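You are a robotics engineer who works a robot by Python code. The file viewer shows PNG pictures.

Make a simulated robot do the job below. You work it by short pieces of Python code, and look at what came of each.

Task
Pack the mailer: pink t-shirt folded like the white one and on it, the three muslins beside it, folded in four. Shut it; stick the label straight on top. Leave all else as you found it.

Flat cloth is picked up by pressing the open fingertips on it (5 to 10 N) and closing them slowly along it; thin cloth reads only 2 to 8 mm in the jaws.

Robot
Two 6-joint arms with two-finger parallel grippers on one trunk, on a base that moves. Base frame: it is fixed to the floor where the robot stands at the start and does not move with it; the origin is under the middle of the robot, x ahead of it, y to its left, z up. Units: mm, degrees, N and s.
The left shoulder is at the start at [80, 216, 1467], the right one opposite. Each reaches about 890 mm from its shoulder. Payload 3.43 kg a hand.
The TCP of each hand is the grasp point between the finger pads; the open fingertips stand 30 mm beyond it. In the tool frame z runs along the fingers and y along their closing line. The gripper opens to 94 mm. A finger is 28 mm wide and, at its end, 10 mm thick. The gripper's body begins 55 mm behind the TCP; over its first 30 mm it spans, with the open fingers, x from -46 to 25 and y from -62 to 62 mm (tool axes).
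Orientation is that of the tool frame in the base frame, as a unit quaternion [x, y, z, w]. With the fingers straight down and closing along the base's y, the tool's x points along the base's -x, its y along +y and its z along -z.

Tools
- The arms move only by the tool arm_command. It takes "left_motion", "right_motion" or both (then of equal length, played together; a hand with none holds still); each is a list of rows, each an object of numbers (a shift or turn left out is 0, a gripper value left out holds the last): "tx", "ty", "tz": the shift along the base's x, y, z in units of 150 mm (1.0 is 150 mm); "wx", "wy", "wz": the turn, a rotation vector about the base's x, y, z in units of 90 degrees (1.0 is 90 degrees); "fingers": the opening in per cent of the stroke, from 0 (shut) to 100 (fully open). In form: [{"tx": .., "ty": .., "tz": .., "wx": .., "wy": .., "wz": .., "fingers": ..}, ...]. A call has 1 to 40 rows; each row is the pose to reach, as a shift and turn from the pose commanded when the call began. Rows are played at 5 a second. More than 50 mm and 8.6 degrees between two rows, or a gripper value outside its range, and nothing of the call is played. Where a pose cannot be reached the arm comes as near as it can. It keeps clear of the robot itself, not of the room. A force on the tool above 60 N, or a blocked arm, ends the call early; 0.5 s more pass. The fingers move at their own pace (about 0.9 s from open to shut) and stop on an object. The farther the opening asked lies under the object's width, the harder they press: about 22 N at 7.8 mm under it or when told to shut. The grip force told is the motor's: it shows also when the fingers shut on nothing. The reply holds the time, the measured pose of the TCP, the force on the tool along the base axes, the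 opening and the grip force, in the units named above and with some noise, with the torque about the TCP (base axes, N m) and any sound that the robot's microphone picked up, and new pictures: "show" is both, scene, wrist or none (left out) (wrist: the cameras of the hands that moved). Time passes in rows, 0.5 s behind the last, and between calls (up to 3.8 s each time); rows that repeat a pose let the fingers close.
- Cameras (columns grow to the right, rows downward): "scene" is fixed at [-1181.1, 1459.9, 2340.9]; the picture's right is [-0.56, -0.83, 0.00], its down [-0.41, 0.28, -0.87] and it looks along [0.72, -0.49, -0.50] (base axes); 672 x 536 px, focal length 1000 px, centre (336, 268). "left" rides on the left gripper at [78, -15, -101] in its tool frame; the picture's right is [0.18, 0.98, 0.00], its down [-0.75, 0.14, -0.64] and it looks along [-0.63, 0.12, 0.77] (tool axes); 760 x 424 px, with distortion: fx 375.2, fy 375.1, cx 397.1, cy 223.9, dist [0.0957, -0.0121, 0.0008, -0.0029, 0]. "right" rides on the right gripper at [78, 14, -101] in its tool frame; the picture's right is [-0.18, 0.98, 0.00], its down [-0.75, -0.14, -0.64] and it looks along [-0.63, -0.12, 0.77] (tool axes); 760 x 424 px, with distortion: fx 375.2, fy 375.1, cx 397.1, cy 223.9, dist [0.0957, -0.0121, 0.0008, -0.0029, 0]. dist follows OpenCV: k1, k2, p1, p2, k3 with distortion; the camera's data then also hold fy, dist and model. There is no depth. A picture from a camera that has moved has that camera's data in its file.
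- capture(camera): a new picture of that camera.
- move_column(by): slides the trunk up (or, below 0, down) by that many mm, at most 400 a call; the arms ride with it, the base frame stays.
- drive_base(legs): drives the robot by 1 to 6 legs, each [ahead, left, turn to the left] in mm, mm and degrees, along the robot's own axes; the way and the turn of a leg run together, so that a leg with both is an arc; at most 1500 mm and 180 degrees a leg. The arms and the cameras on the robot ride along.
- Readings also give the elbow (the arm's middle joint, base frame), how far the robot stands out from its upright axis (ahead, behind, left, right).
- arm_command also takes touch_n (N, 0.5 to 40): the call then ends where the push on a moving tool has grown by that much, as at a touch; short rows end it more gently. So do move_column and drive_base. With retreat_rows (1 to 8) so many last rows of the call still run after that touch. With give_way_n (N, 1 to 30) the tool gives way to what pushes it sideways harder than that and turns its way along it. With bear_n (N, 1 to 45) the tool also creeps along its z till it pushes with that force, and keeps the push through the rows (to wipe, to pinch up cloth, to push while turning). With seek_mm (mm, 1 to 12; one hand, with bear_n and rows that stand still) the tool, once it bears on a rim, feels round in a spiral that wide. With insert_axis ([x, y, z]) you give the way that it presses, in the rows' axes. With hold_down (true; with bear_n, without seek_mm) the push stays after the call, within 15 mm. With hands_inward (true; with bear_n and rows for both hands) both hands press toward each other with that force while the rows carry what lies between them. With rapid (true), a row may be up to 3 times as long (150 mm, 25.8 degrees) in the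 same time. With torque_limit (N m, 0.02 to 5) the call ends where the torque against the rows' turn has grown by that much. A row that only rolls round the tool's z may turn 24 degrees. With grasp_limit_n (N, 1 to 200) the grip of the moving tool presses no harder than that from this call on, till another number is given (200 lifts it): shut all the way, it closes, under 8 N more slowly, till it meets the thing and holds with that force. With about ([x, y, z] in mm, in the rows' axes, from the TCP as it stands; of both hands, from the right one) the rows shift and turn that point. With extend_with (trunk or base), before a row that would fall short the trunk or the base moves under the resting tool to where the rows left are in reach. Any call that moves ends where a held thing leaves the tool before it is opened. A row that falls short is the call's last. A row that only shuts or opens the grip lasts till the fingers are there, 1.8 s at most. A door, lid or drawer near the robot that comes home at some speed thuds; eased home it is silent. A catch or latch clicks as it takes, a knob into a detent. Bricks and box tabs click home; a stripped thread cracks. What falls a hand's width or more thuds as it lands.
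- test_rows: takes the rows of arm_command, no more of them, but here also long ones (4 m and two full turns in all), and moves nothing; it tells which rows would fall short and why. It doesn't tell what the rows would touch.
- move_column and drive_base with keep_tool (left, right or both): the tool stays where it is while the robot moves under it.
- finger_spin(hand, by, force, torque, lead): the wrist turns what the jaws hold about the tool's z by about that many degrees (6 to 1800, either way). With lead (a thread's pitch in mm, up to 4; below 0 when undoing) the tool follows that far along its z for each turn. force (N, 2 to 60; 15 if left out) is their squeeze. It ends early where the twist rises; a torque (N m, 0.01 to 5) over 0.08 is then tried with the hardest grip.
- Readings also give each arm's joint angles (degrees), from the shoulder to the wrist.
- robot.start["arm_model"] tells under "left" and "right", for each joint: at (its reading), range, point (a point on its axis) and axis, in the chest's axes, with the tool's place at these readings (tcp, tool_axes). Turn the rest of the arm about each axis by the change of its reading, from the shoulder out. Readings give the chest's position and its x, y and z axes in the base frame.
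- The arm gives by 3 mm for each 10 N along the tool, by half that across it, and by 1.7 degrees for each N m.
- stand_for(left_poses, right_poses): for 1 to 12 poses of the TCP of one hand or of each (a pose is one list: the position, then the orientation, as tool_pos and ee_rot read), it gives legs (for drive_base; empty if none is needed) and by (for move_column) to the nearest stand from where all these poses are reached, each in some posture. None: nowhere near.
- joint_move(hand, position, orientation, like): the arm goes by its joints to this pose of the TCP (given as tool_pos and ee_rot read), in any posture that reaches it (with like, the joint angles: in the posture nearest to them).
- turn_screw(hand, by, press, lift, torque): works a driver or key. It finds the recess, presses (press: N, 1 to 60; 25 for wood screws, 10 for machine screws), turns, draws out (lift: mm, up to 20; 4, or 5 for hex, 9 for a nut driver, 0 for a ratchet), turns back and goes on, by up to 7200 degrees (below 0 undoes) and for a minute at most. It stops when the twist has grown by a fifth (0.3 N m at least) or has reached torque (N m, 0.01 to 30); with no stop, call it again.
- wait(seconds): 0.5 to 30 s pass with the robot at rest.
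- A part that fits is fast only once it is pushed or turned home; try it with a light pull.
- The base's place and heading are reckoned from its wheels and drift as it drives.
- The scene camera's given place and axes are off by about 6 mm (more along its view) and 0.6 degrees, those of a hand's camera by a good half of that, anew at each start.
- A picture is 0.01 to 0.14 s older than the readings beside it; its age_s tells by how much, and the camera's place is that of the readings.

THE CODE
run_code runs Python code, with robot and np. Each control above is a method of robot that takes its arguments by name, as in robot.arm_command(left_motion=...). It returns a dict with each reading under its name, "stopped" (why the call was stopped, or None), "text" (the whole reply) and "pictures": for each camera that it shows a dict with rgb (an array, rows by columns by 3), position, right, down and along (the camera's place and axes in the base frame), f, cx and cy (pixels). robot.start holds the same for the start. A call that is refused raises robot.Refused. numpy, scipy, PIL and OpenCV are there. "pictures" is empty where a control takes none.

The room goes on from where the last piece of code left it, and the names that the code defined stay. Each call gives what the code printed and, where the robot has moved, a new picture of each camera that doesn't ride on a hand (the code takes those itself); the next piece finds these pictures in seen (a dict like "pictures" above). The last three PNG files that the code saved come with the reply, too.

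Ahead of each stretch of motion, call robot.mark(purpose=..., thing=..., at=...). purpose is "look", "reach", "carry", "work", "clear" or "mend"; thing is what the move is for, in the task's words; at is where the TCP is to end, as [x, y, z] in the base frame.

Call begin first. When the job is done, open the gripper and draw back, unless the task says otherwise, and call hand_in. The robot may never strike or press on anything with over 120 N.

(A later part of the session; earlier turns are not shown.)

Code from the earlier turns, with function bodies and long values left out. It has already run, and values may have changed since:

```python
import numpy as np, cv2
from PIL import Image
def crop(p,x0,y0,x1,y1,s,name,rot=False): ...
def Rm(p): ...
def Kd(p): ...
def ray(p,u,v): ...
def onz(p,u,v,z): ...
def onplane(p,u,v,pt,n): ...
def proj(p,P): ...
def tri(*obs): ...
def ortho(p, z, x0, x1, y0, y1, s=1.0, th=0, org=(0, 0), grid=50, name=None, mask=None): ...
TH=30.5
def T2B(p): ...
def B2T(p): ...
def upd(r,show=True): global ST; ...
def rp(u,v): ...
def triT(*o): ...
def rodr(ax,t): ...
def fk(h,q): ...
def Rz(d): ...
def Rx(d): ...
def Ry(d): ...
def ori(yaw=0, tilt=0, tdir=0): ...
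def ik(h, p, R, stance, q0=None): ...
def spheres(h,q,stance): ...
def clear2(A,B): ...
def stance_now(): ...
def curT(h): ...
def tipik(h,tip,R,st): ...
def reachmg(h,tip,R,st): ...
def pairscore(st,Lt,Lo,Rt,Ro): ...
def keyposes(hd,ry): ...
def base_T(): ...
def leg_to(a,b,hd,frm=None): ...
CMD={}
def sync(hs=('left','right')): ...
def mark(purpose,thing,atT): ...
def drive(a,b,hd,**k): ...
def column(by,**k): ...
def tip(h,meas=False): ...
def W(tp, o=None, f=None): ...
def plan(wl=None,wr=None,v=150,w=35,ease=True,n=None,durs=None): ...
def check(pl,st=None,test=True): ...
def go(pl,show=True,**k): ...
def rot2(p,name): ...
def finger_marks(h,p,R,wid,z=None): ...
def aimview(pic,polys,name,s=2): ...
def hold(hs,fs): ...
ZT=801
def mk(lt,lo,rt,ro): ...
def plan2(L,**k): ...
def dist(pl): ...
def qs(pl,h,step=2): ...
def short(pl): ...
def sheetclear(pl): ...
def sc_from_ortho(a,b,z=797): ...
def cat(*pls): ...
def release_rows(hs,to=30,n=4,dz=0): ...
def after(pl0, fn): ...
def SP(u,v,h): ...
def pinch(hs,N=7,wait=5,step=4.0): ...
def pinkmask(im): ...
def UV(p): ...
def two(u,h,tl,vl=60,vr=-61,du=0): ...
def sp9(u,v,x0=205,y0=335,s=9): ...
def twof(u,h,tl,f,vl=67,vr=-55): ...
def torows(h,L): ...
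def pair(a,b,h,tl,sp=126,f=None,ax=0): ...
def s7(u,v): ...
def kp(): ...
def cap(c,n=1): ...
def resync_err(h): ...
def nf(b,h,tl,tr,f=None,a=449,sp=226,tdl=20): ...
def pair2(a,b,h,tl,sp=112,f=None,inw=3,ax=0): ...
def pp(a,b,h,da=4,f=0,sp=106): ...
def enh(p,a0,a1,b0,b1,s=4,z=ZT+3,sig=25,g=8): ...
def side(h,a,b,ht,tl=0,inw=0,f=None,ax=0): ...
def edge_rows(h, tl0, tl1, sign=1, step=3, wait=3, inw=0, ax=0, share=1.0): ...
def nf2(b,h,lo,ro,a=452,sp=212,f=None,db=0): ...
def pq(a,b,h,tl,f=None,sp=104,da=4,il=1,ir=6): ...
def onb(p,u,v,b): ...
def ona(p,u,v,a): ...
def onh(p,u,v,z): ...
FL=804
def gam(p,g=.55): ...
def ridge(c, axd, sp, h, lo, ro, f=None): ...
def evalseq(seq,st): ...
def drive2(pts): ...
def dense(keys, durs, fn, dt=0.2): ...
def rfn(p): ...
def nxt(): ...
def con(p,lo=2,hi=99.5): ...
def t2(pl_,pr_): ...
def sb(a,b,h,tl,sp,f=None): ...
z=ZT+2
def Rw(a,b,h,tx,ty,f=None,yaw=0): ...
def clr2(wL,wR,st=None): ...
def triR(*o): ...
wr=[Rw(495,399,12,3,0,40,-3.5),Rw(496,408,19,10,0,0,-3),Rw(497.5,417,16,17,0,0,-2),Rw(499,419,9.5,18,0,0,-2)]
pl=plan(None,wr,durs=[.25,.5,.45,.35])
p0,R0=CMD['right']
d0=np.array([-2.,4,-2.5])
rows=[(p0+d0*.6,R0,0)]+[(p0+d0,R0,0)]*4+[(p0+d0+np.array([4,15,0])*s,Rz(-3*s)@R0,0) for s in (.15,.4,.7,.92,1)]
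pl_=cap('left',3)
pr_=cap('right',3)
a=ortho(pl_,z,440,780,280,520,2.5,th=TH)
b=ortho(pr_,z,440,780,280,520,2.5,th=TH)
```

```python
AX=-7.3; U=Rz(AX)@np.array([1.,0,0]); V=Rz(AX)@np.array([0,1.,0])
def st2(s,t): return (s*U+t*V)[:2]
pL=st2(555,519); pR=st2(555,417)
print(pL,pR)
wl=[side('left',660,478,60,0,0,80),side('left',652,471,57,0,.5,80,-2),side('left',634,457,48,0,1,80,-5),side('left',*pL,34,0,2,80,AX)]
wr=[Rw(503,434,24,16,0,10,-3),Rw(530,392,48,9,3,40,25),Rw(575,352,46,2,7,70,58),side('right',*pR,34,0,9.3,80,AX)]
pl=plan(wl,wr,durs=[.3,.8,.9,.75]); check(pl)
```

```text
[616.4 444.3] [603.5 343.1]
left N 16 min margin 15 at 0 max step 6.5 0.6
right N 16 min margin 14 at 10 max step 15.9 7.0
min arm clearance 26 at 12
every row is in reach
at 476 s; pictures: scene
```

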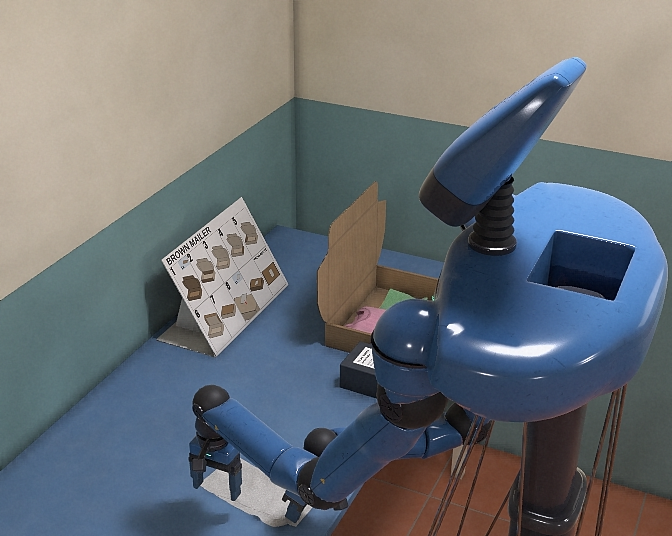

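```python
mark('reach','cream muslin: middle, for the second fold',[610,394,ZT+34])
r=go(pl)
pl_=cap('left',3); pr_=cap('right',3)
rot2(pl_,'/tmp/l.png'); rot2(pr_,'/tmp/r.png')
a=ortho(pl_,z,390,720,370,570,3,th=TH+AX); b=ortho(pr_,z,390,720,370,570,3,th=TH+AX)
Image.fromarray(np.hstack([a,b])).save('/tmp/o.png')
```

```text
t 479.3 stopped None base [-138.7, 420.7, 29.9] chest [-139.0, 421.0, 1384.7]
  left T [617.5 445.1 860.1] F [-0.1  0.1  0.9] w 81.2 gf 0.0 q [-23.4, 21.5, 0.0, 75.9, 1.9, -97.5, -72.8]
  right T [603.6 338.5 863.4] F [-0.9 -0.3 -1.1] w 79.4 gf 0.1 q [-12.2, 13.1, 0.0, 88.2, 8.8, -98.1, -69.1]
  >> ["left joints allow a turn about the tool's z of: [100.0, -240.0]", "right joints allow a turn about the tool's z of: [150.0, -100.0]"]
at 479 s; pictures: scene, l.png, r.png, o.png
```

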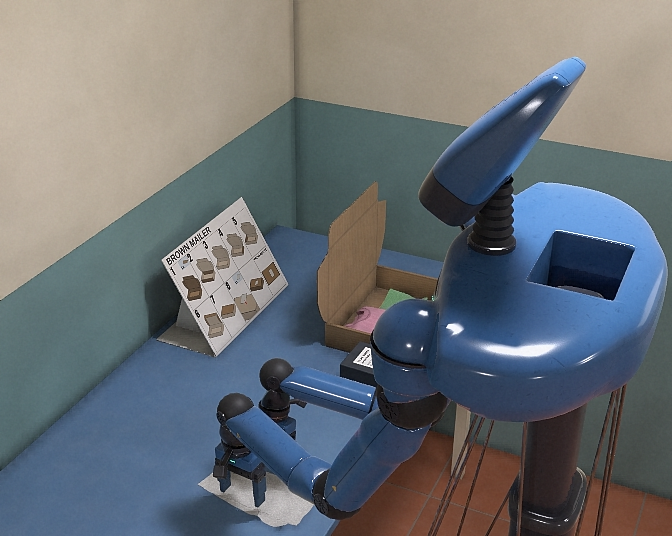

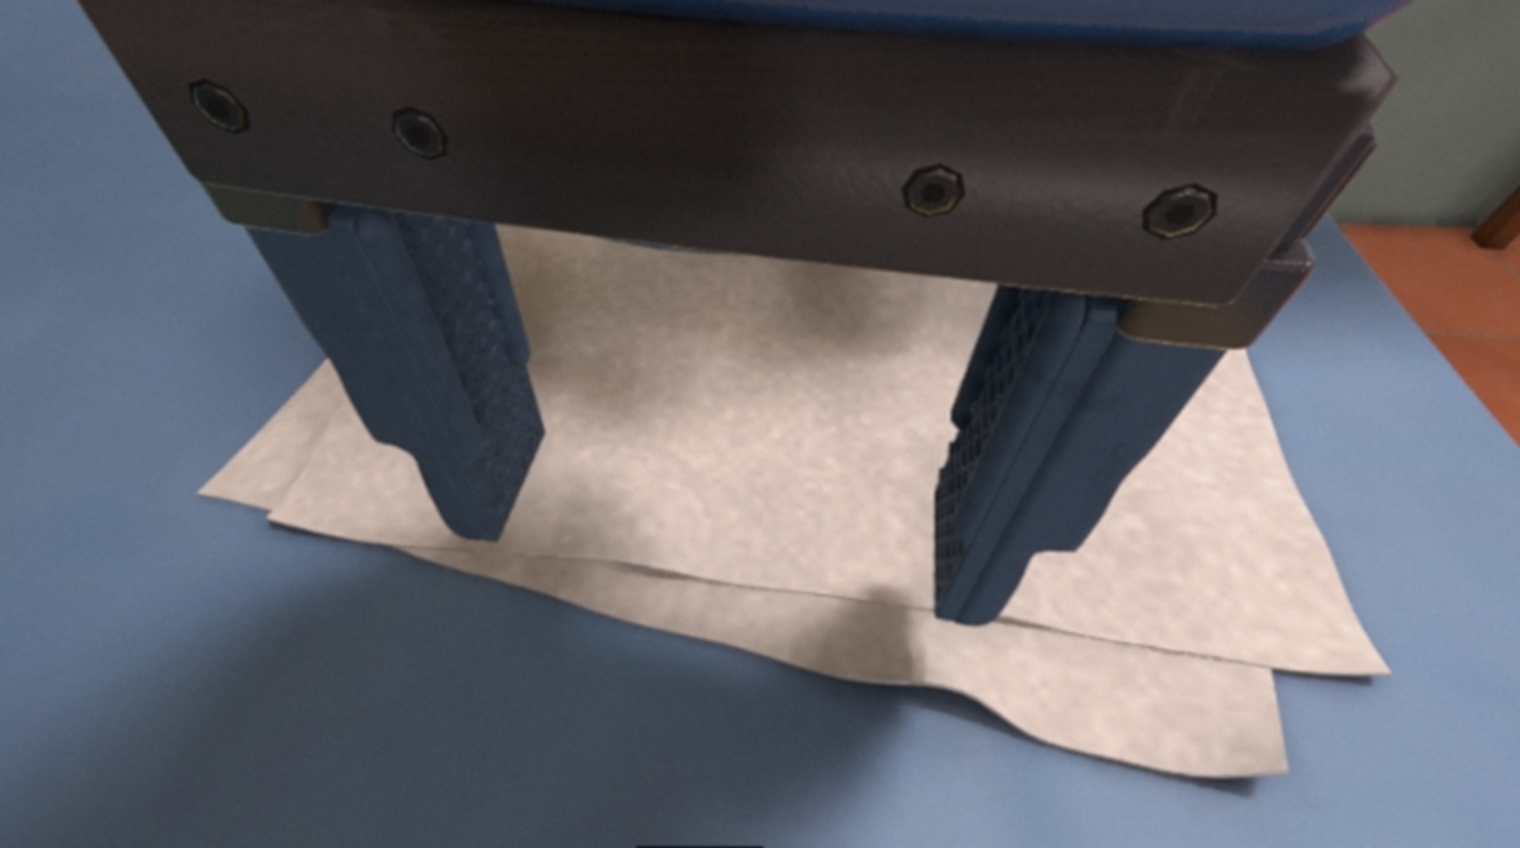

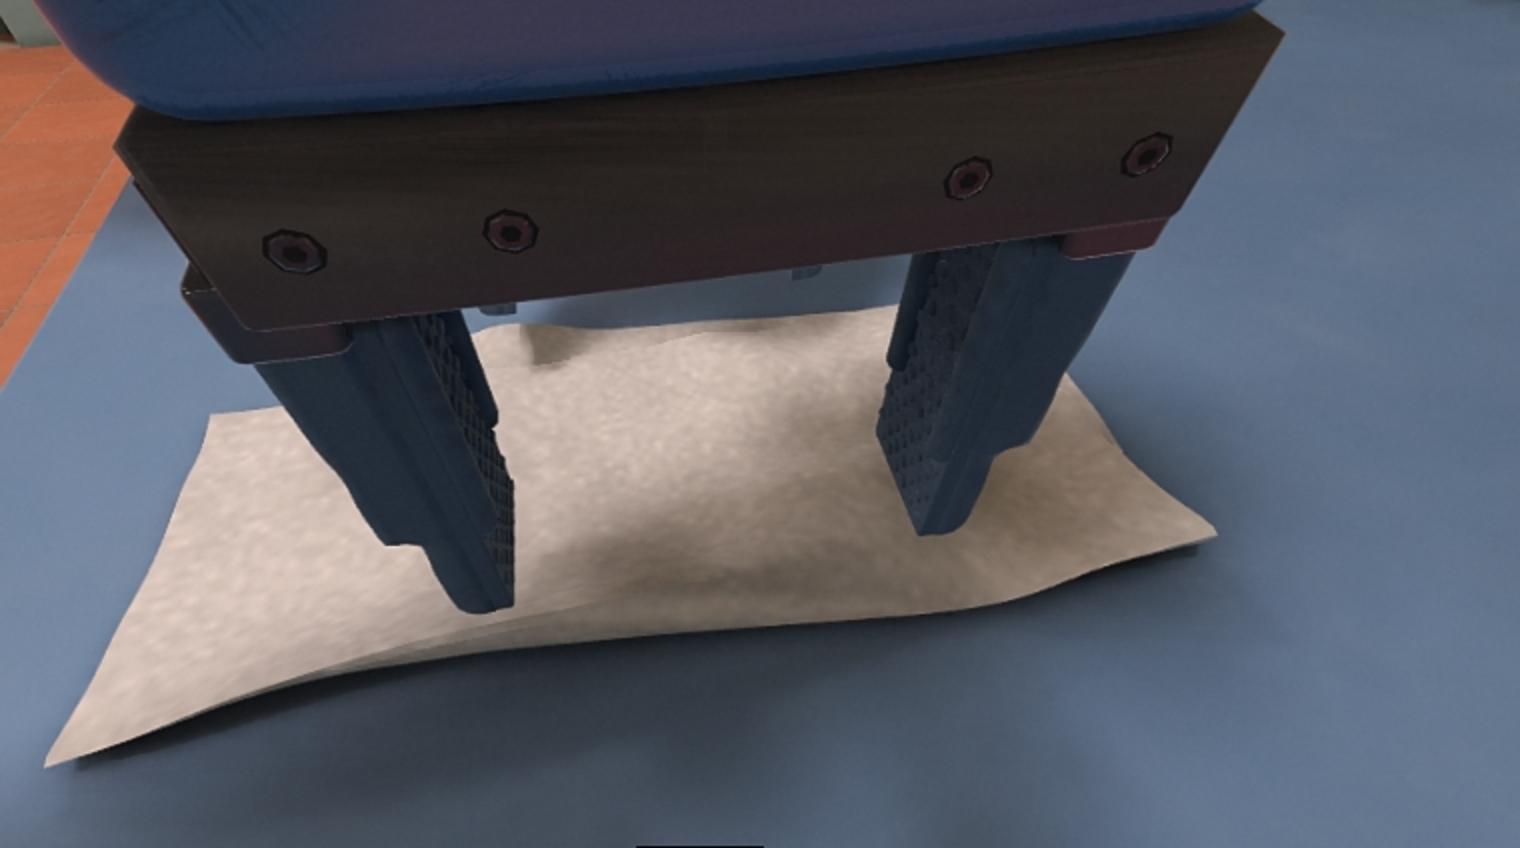

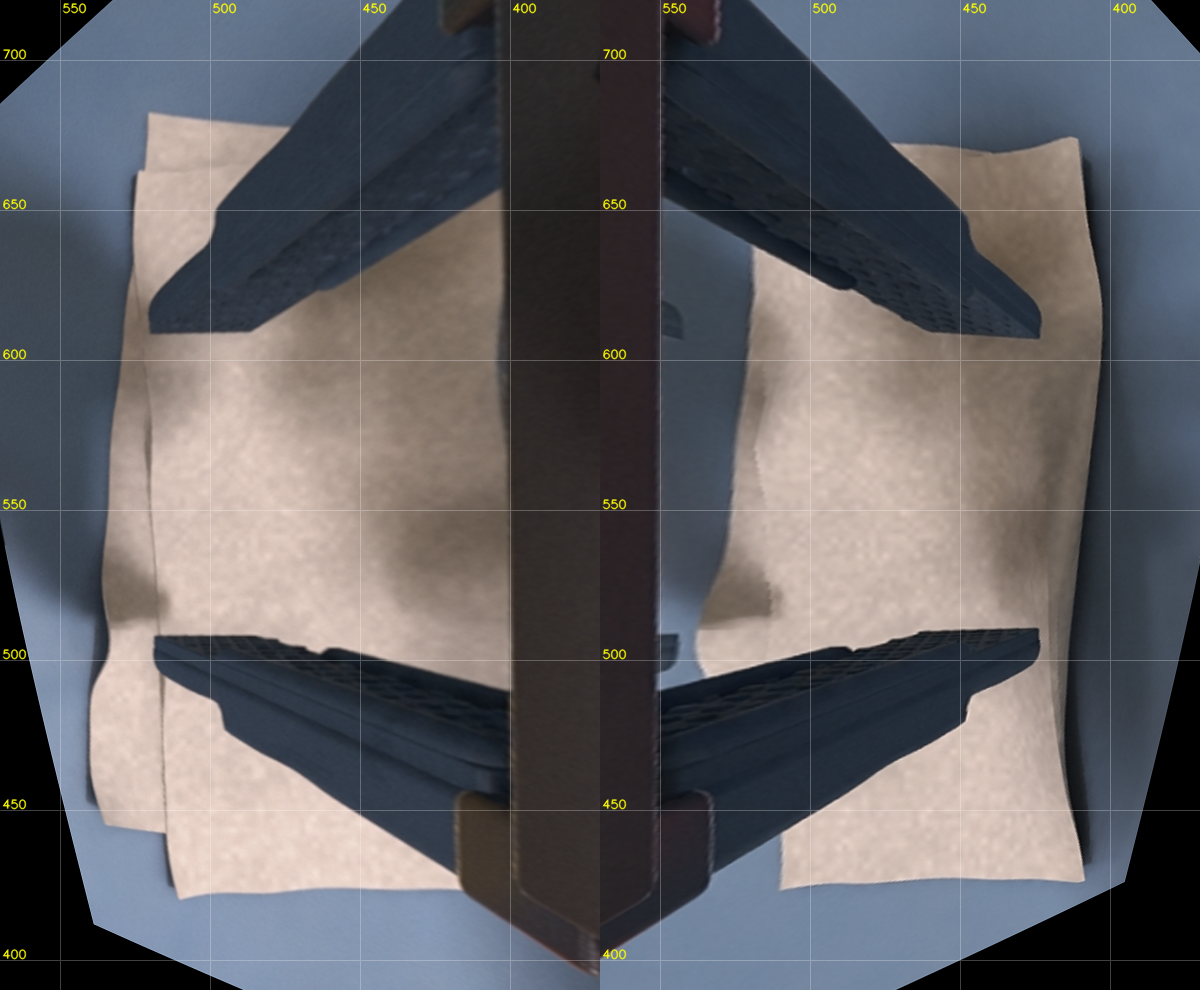

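```python
pL=st2(556,516); pR=st2(556,423.5)
wl=[side('left',*pL,4,0,2.4,80,AX)]; wr=[side('right',*pR,6,0,9.5,80,AX)]
pl=plan(wl,wr,durs=[.6]); check(pl); s_=short(pl)
if 'every row' in s_:
    mark('reach','cream muslin: pinch the middle',[*(pL+pR)/2,ZT+30])
    go(pl,show=False); r=pinch(['left','right'],10,3,3)
    pl_=cap('left',3); pr_=cap('right',3)
    rot2(pl_,'/tmp/l.png'); rot2(pr_,'/tmp/r.png')
```

```text
left N 5 min margin 18 at 0 max step 8.2 0.1
right N 5 min margin 17 at 0 max step 7.8 0.1
min arm clearance 21 at 4
every row is in reach
  >> ["left joints allow a turn about the tool's z of: [100.0, -240.0]", "right joints allow a turn about the tool's z of: [140.0, -100.0]"]
t 492.3 stopped None base [-138.7, 420.7, 29.9] chest [-141.4, 419.8, 1384.7]
  left T [617.  441.9 832.3] F [-2.3 -0.  10.6] w 3.5 gf 6.6 q [-23.6, 21.8, 0.0, 70.3, 2.2, -91.7, -73.2]
  right T [604.9 346.8 833.6] F [-1.3 -0.2  8.8] w 2.8 gf 22.0 q [-13.2, 13.4, 0.0, 82.1, 8.6, -92.0, -69.2]
  >> ["left joints allow a turn about the tool's z of: [100.0, -240.0]", "right joints allow a turn about the tool's z of: [150.0, -100.0]"]
at 492 s; pictures: scene, l.png, r.png
```

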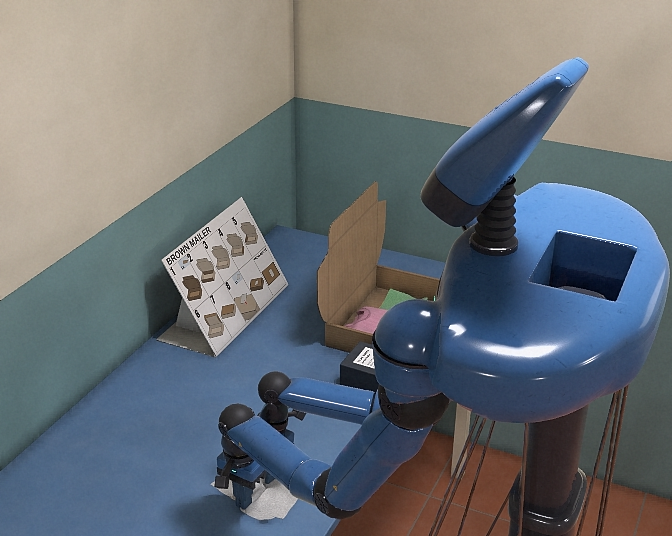

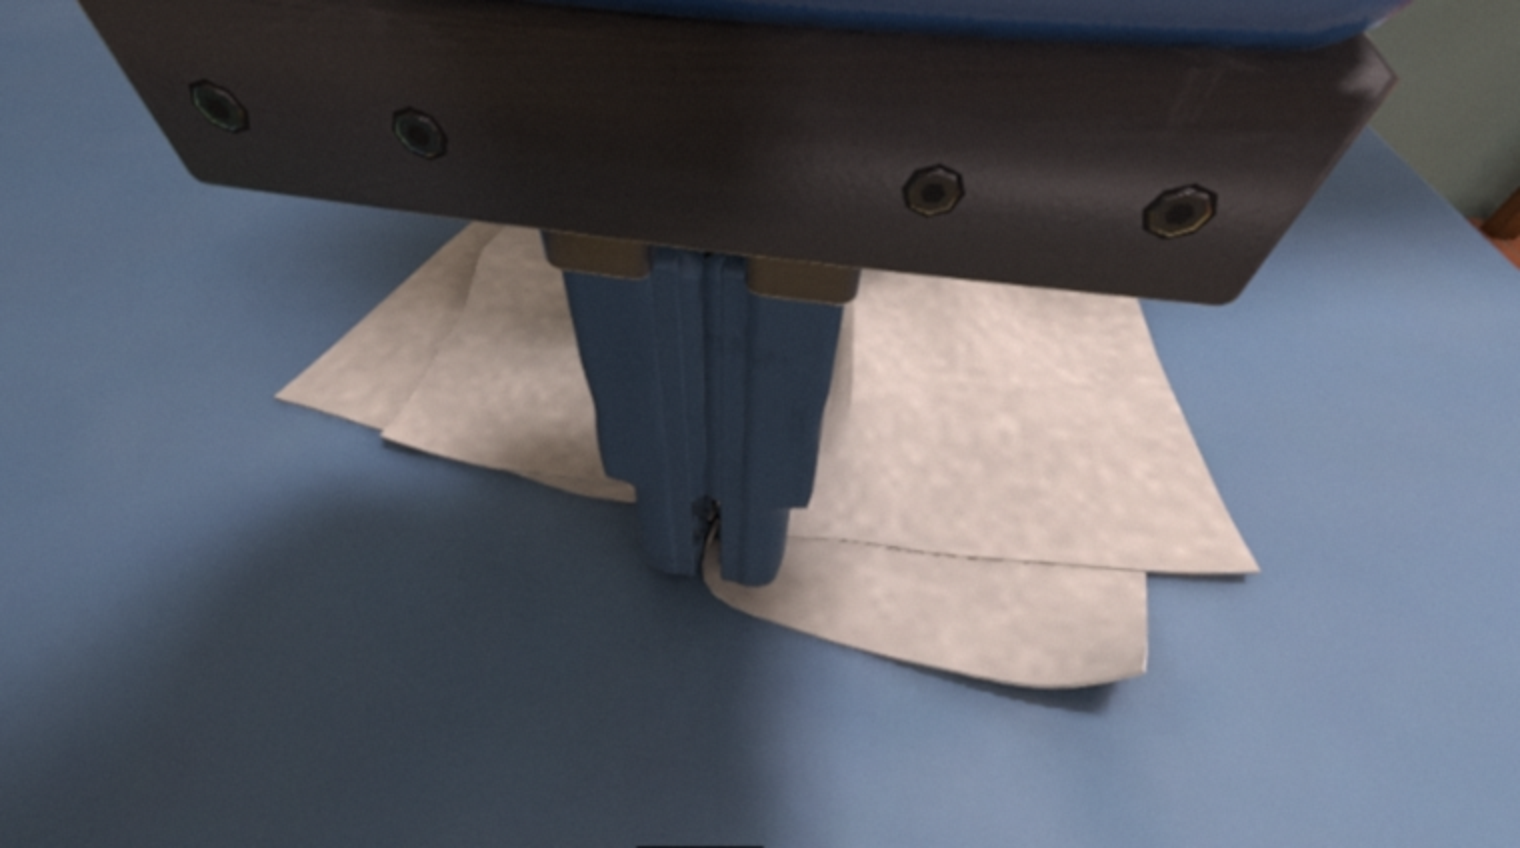

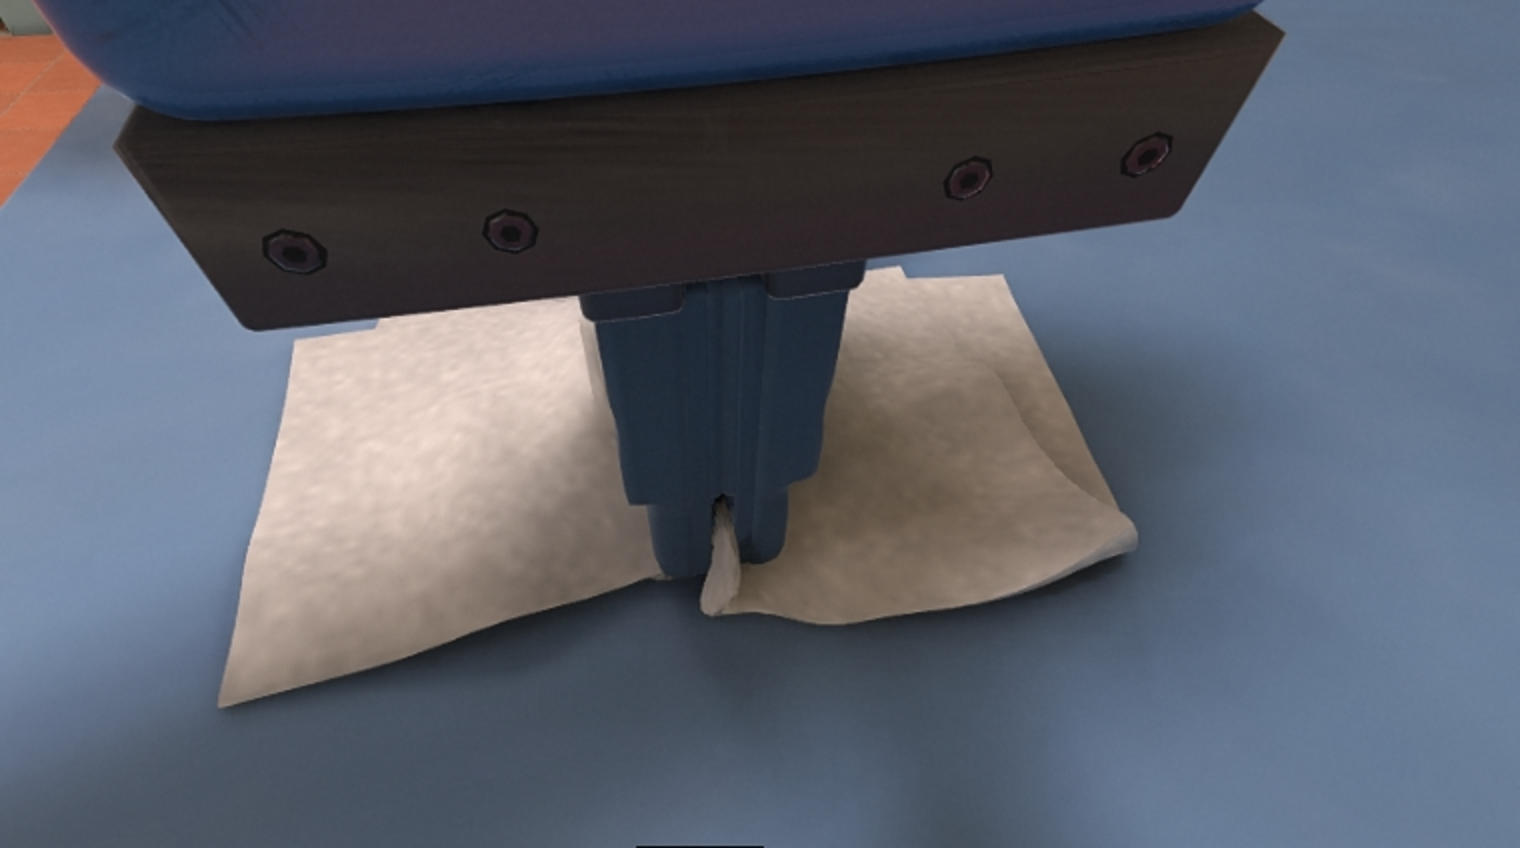

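```python
a=ortho(pl_,z,430,690,370,570,3,th=TH+AX); b=ortho(pr_,z,430,690,370,570,3,th=TH+AX)
Image.fromarray(np.hstack([a,b])).save('/tmp/o.png')
print(Rz(-AX)@tip('left'),Rz(-AX)@tip('right'), base_T())
def pf(p):
    a,b,h,tl,ax,sp,il,ir=p[:8]; f=p[8] if len(p)>8 else None
    d=Rz(ax)@np.array([0,sp/2,0])
    return side('left',a+d[0],b+d[1],h,tl,il,f,ax),side('right',a-d[0],b-d[1],h,tl,ir,f,ax)
c0=(tip('left')+tip('right'))/2; sp0=np.linalg.norm((tip('left')-tip('right'))[:2]); print(c0,sp0)
keys=[[c0[0],c0[1],c0[2]-ZT+1,0,AX,sp0,2.4,9.5],[c0[0],c0[1],40,2,AX,sp0,3.2,9],[c0[0]-1,c0[1],100,10,-5,sp0,4.5,8],[606,396,150,18,-2,sp0,5.5,7],[604,398,190,25,0,sp0,6,6.5]]
pl=dense(keys,[.6,.6,.55,.6],pf); check(pl)
```

```text
[555.8 515.5 802.3] [556.2 425.7 804. ] (np.float64(94.01342474432859), np.float64(432.88295874039954), -0.6000000000000014)
[611.3 396.2 803.2] 89.84476289526249
left N 14 min margin 12 at 9 max step 19.7 3.0
right N 14 min margin 11 at 10 max step 19.7 3.0
min arm clearance 15 at 8
every row is in reach
at 492 s; pictures: scene, o.png
```

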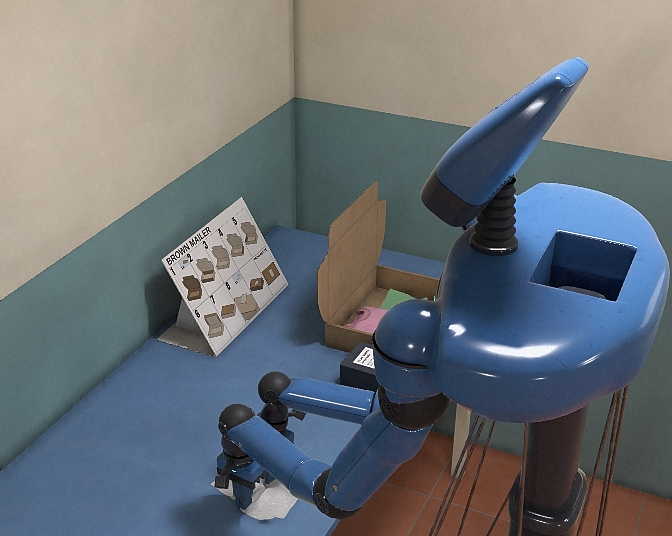

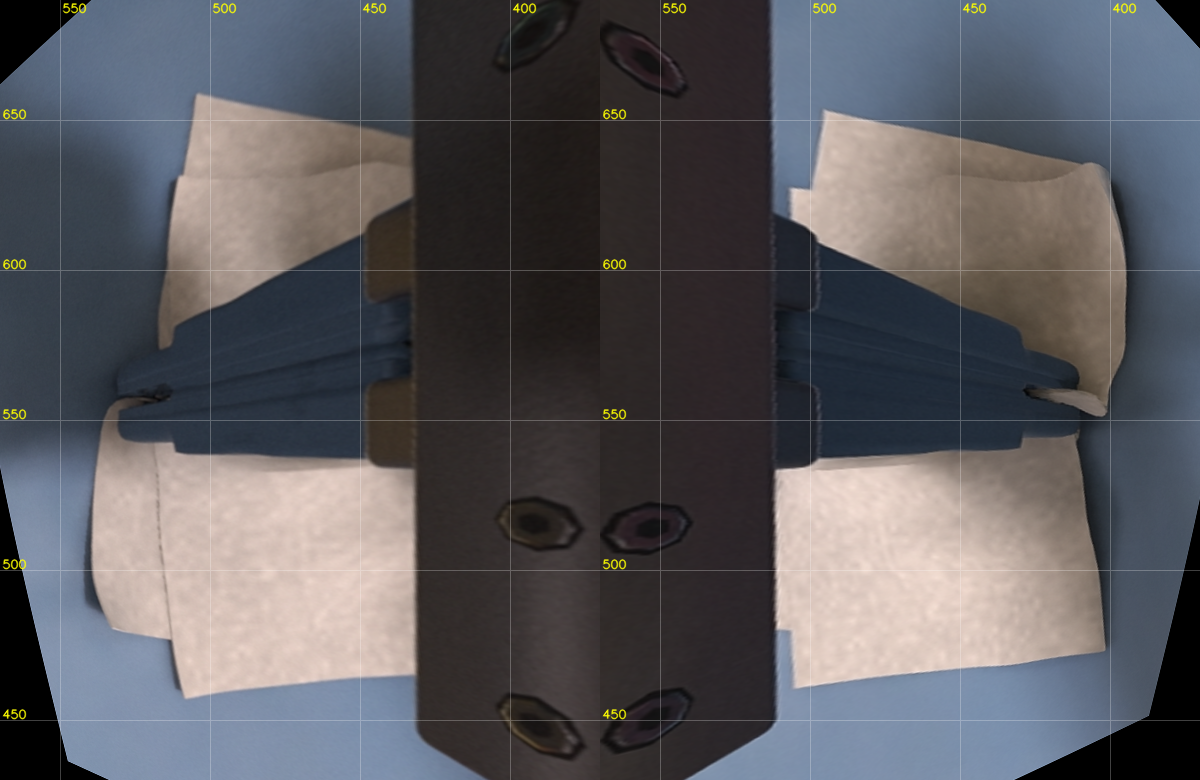

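```python
mark('carry','cream muslin',[591,398,ZT+217])
r=go(pl)
pl_=cap('left',3); pr_=cap('right',3); ps=cap('scene',3)
rot2(pl_,'/tmp/l.png'); rot2(pr_,'/tmp/r.png'); crop(ps,130,300,400,536,4,'/tmp/s.png')
```

```text
t 495.4 stopped None base [-138.7, 420.7, 29.9] chest [-139.4, 421.0, 1384.7]
  left T [ 591.8  447.  1013.2] F [ 2.  -1.4  0.9] w 3.1 gf 6.9 q [-28.0, 10.4, 0.0, 117.0, -6.3, -102.5, -65.4]
  right T [ 591.9  349.2 1012.8] F [-0.5  3.2  0. ] w 2.8 gf 22.0 q [-18.3, 7.1, 0.0, 121.4, -0.7, -103.3, -74.1]
  >> ["left joints allow a turn about the tool's z of: [100.0, -230.0]", "right joints allow a turn about the tool's z of: [240.0, -90.0]"]
at 496 s; pictures: scene, l.png, r.png, s.png
```

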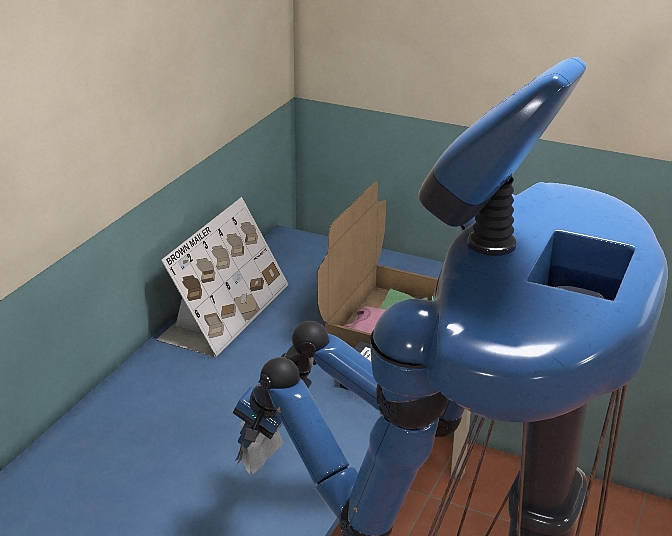

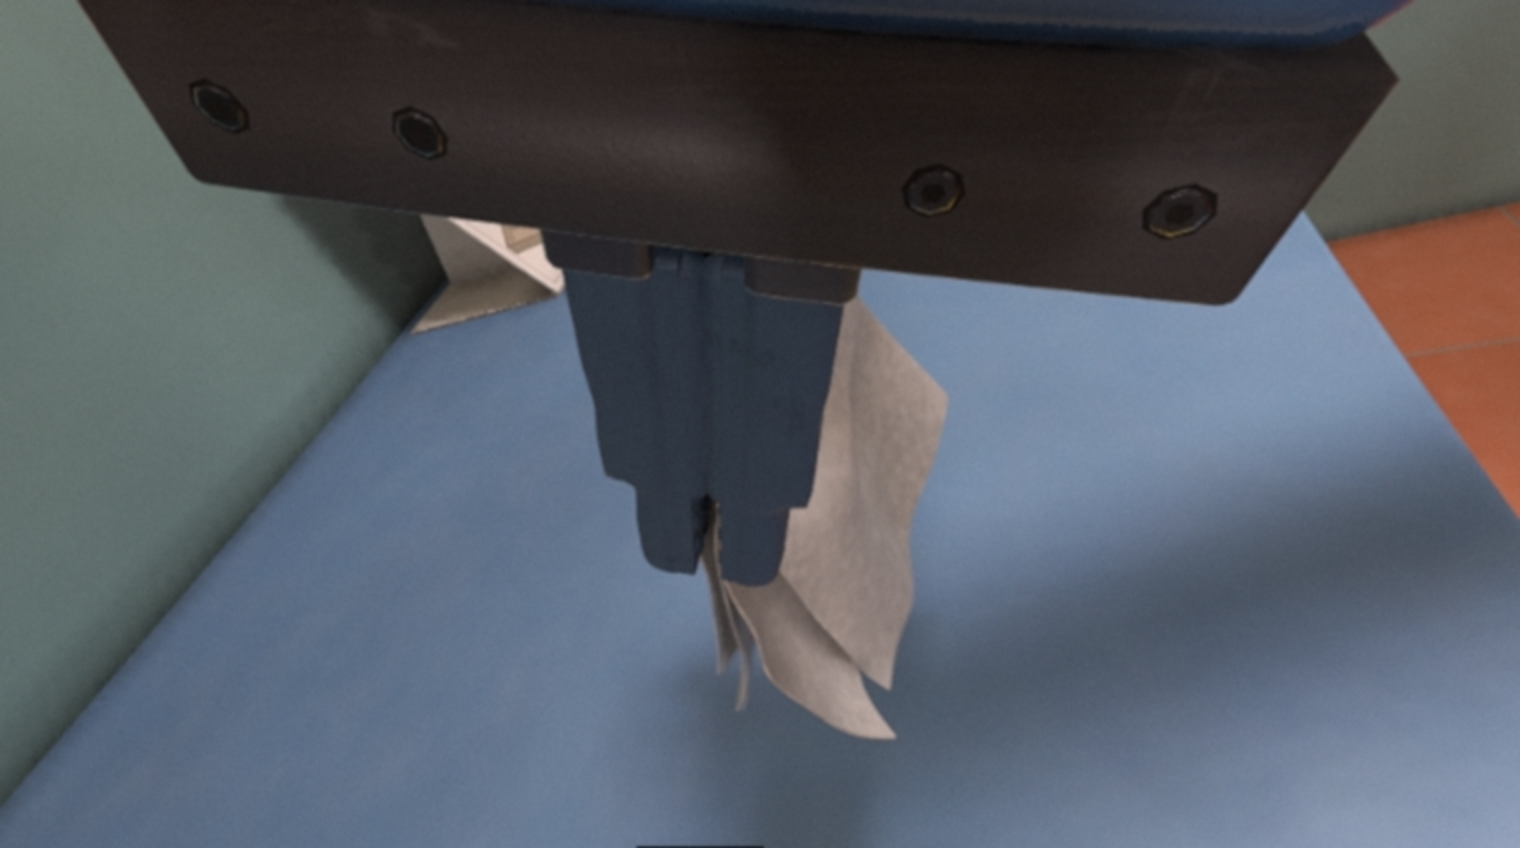

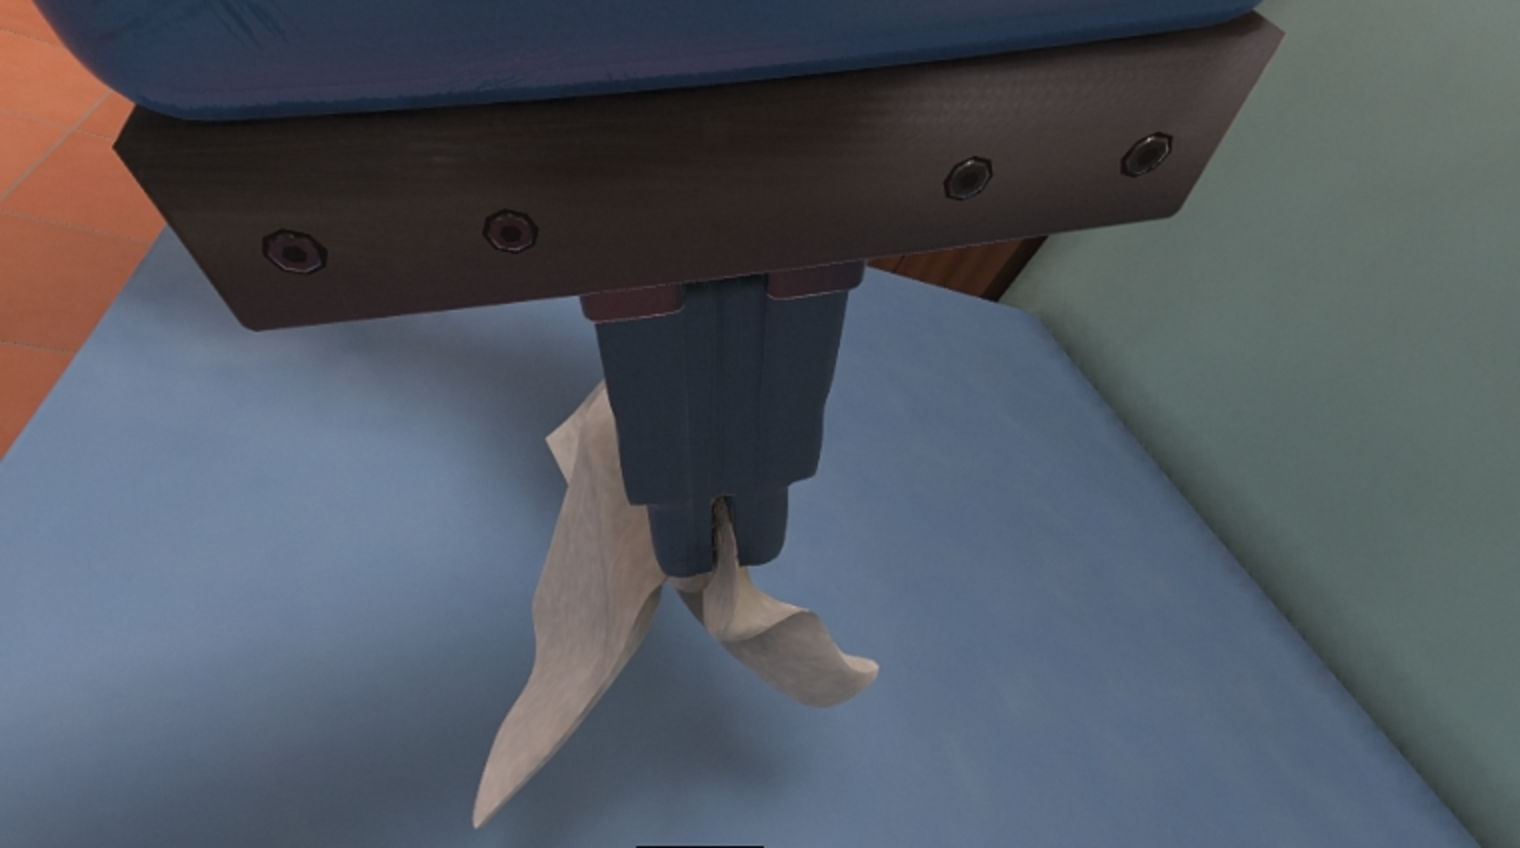

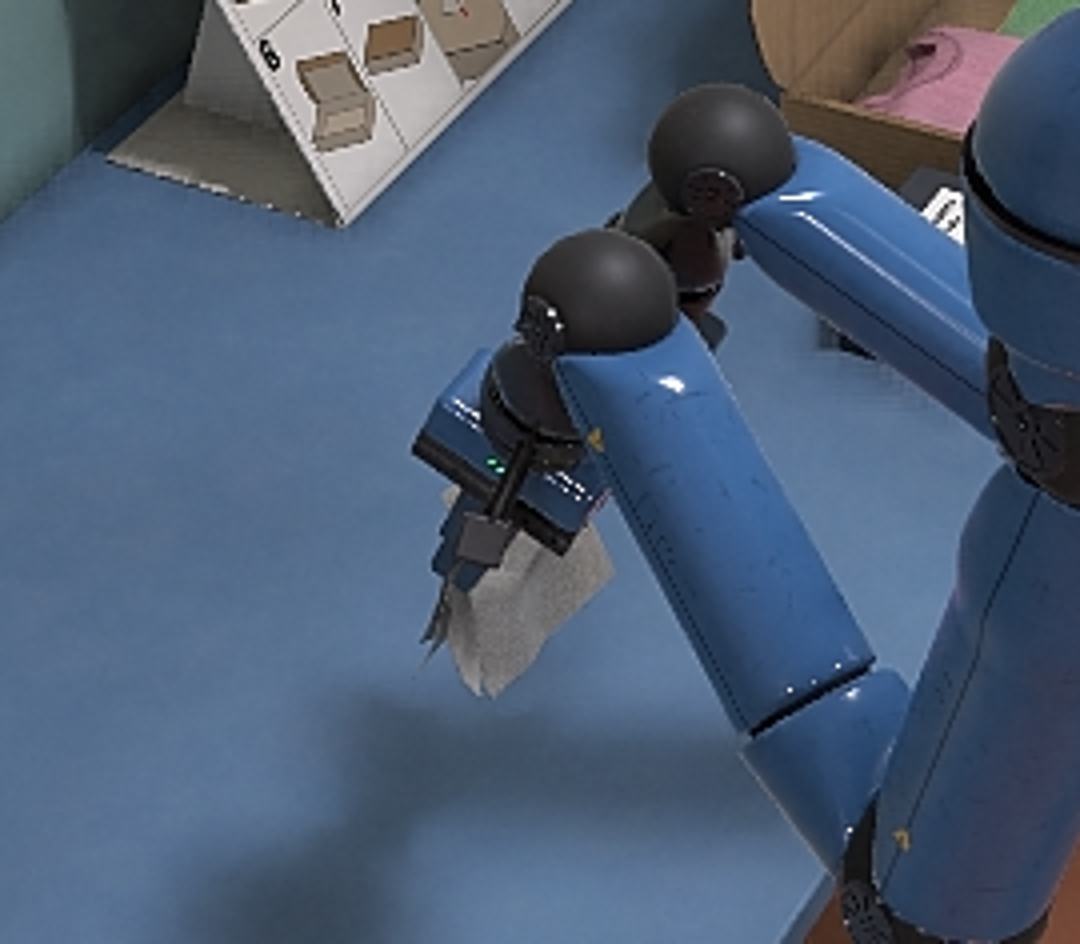

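```python
mark('carry','cream muslin',[573,-437,ZT+217])
r=drive(76,-396,0)
pl_=cap('left',3); pr_=cap('right',3); ps=cap('scene',3)
rot2(pl_,'/tmp/l.png'); rot2(pr_,'/tmp/r.png')
a=ortho(pl_,868,440,780,-620,-140,1.6,th=TH); b=ortho(pr_,868,440,780,-620,-140,1.6,th=TH)
Image.fromarray(np.hstack([a,b])).save('/tmp/o.png'); print(tip('left'),tip('right'))
```

```text
t 500.9 stopped None base [266.6, -294.0, 30.9] chest [269.9, -295.3, 1384.7]
  left T [ 580.4 -368.6 1013.1] F [ 2.9 -1.1 -0.5] w 3.1 gf 6.1 q [-28.1, 10.4, 0.0, 116.9, -6.4, -102.6, -65.4]
  right T [ 582.4 -465.9 1011.9] F [-1.9  2.1 -1.2] w 2.8 gf 21.8 q [-18.3, 7.1, 0.0, 121.3, -0.7, -103.3, -74.0]
base T [  80.5 -388.6    0.4]
[ 593.  -371.5  986. ] [ 594.6 -462.1  984.7]
at 501 s; pictures: scene, l.png, r.png, o.png
```

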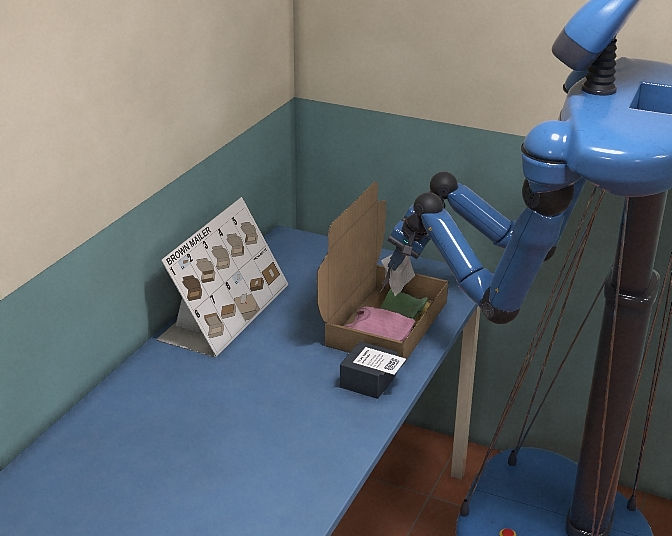

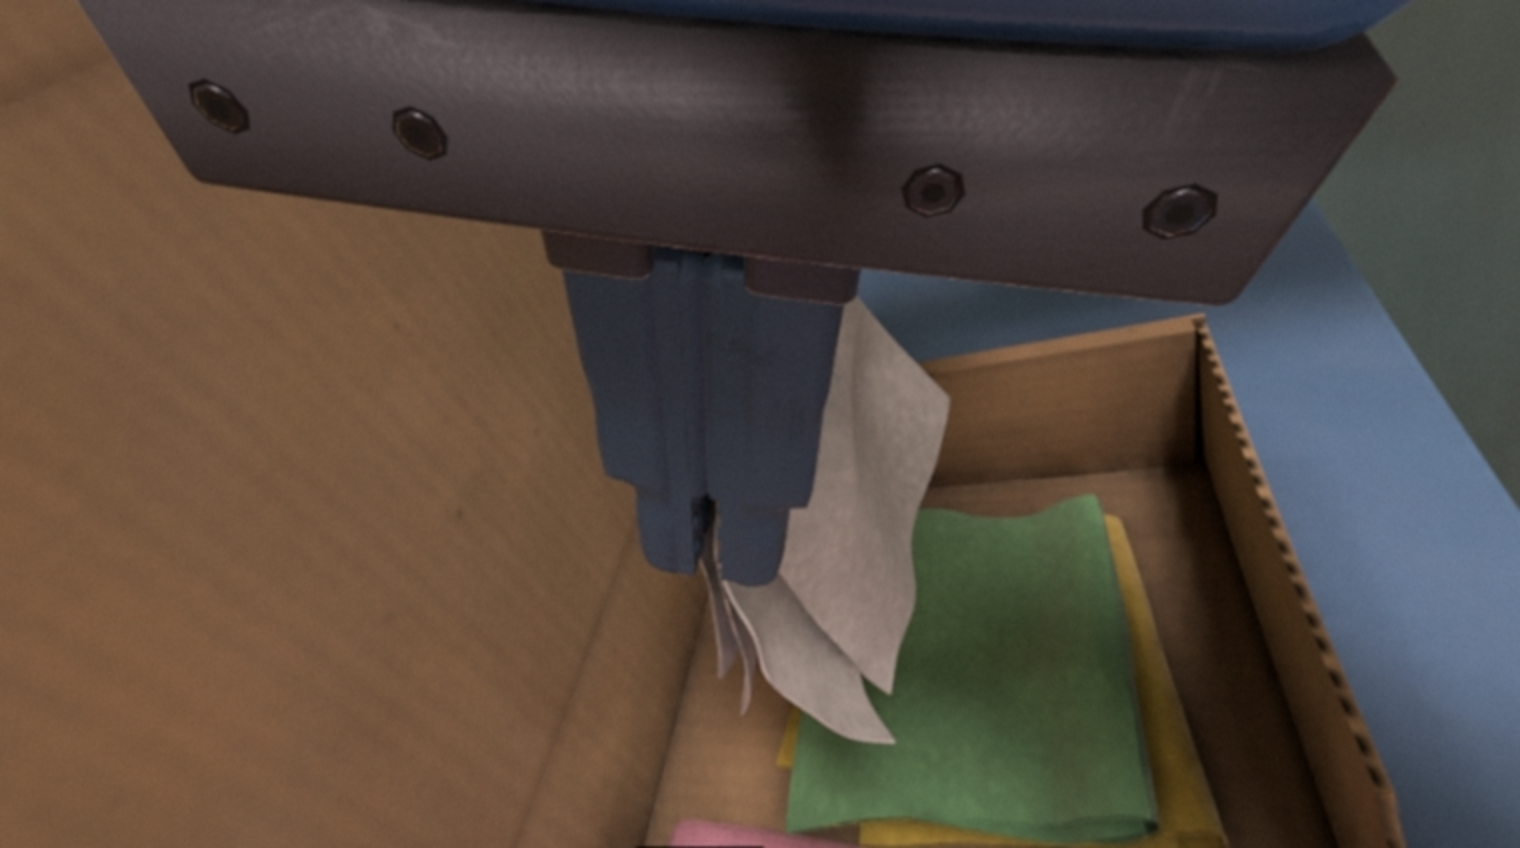

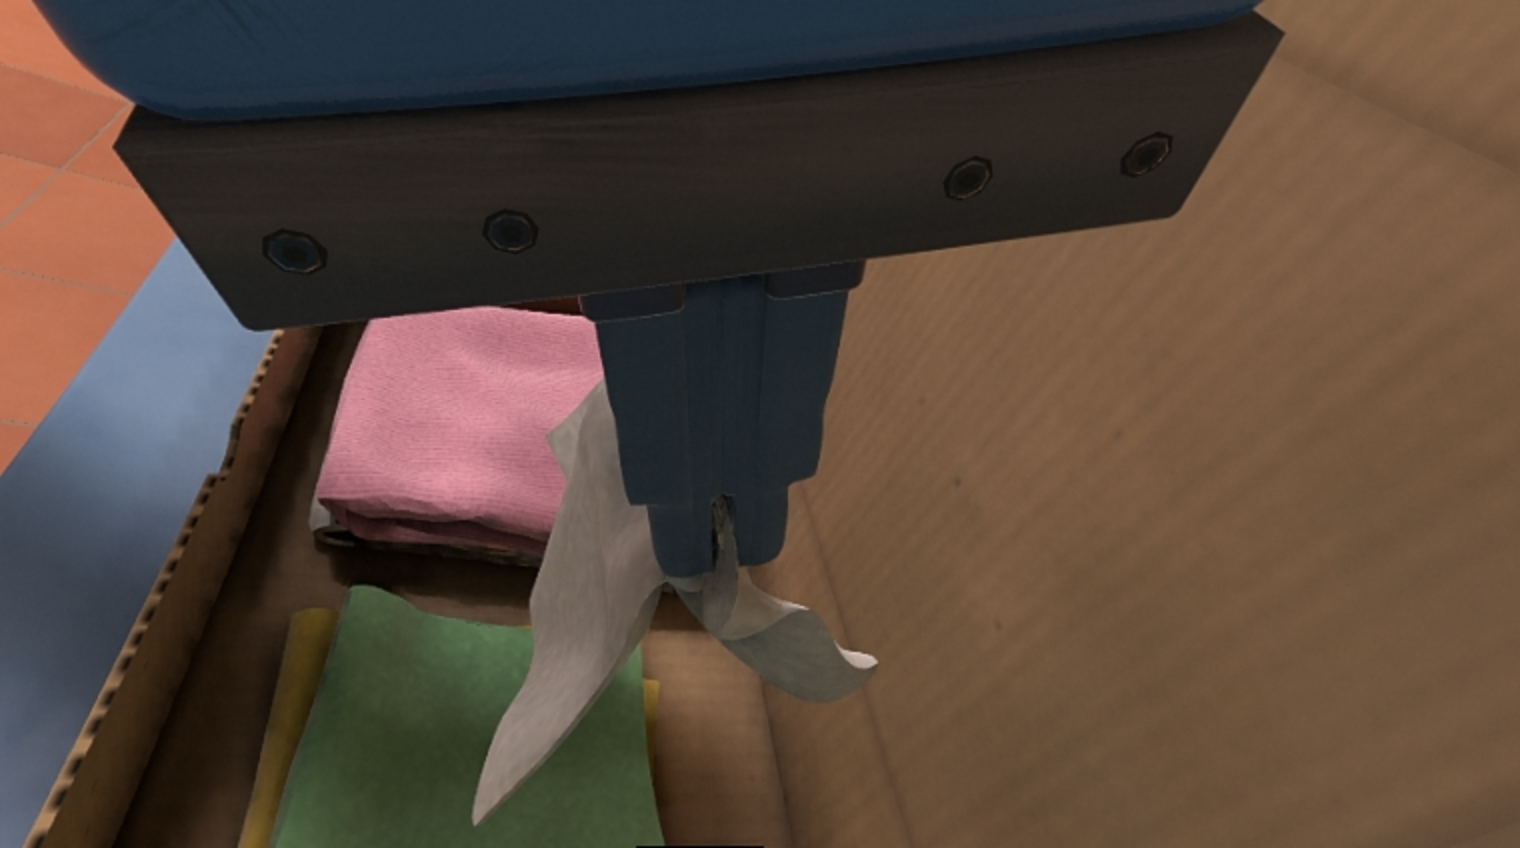

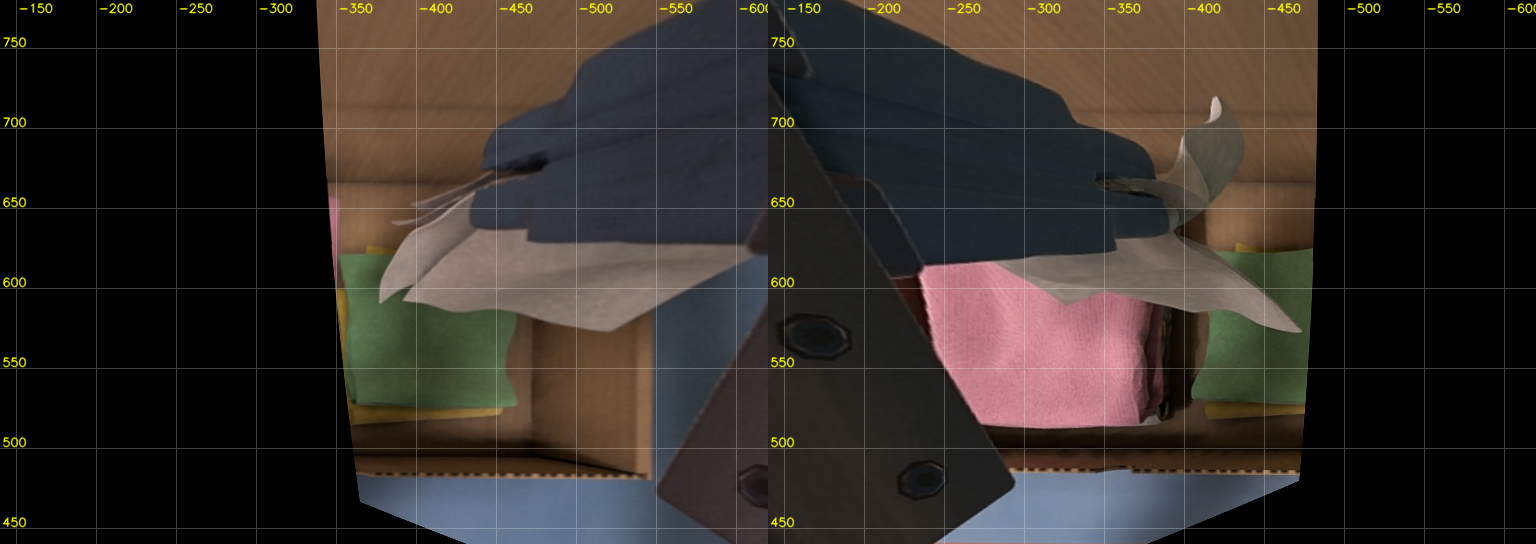

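```python
print('green near-left',triR((pl_,1156,829),(pr_,352,586)))
print('yellow far corner',triR((pl_,777,767),(pr_,659,681)))
print('cream near fold corner',triR((pl_,950,400),(pr_,475,825)))
print('cream near top corner',triR((pl_,892,693),(pr_,547,438)))
print('floor corner',onh(pl_,1202,464,FL),'top corner',onh(pl_,1200,328,868))
print('back foot',onh(pl_,645,845,FL),onh(pr_,790,845,FL),onh(pr_,765,690,FL))
for zz in (812,818): print(zz,[onh(pl_,u,v,zz).round(0) for u,v in [(1096,495),(1156,829),(787,831),(920,510)]])
print('shirts',onh(pr_,315,540,FL+3),onh(pr_,540,565,FL+3))
a=ortho(pl_,812,470,730,-560,-300,2.5,th=TH); b=ortho(pr_,812,470,730,-560,-300,2.5,th=TH)
Image.fromarray(np.hstack([gam(dict(rgb=a),.7)['rgb'] if False else a,b])).save('/tmp/o.png')
```

```text
green near-left (array([ 529.3, -376.4,  826.1]), [0.7, 0.7])
yellow far corner (array([ 655.9, -395.7,  801.7]), [0.3, 0.3])
cream near fold corner (array([ 566.8, -485.6,  899.9]), [0.8, 0.8])
cream near top corner (array([ 579.3, -370.9,  910.1]), [0.1, 0.1])
floor corner [ 486.4 -527.5  804. ] top corner [ 482.7 -538.9  868. ]
back foot [ 706.  -364.1  804. ] [ 701.7 -460.1  804. ] [ 705.3 -398.9  804. ]
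812 [array([ 526., -509.,  812.]), array([ 529., -382.,  812.]), array([ 644., -370.,  812.]), array([ 599., -509.,  812.])]
818 [array([ 526., -504.,  818.]), array([ 529., -379.,  818.]), array([ 642., -368.,  818.]), array([ 597., -504.,  818.])]
shirts [ 512.7 -343.2  807. ] [ 602.  -345.9  807. ]
at 501 s; pictures: o.png
```

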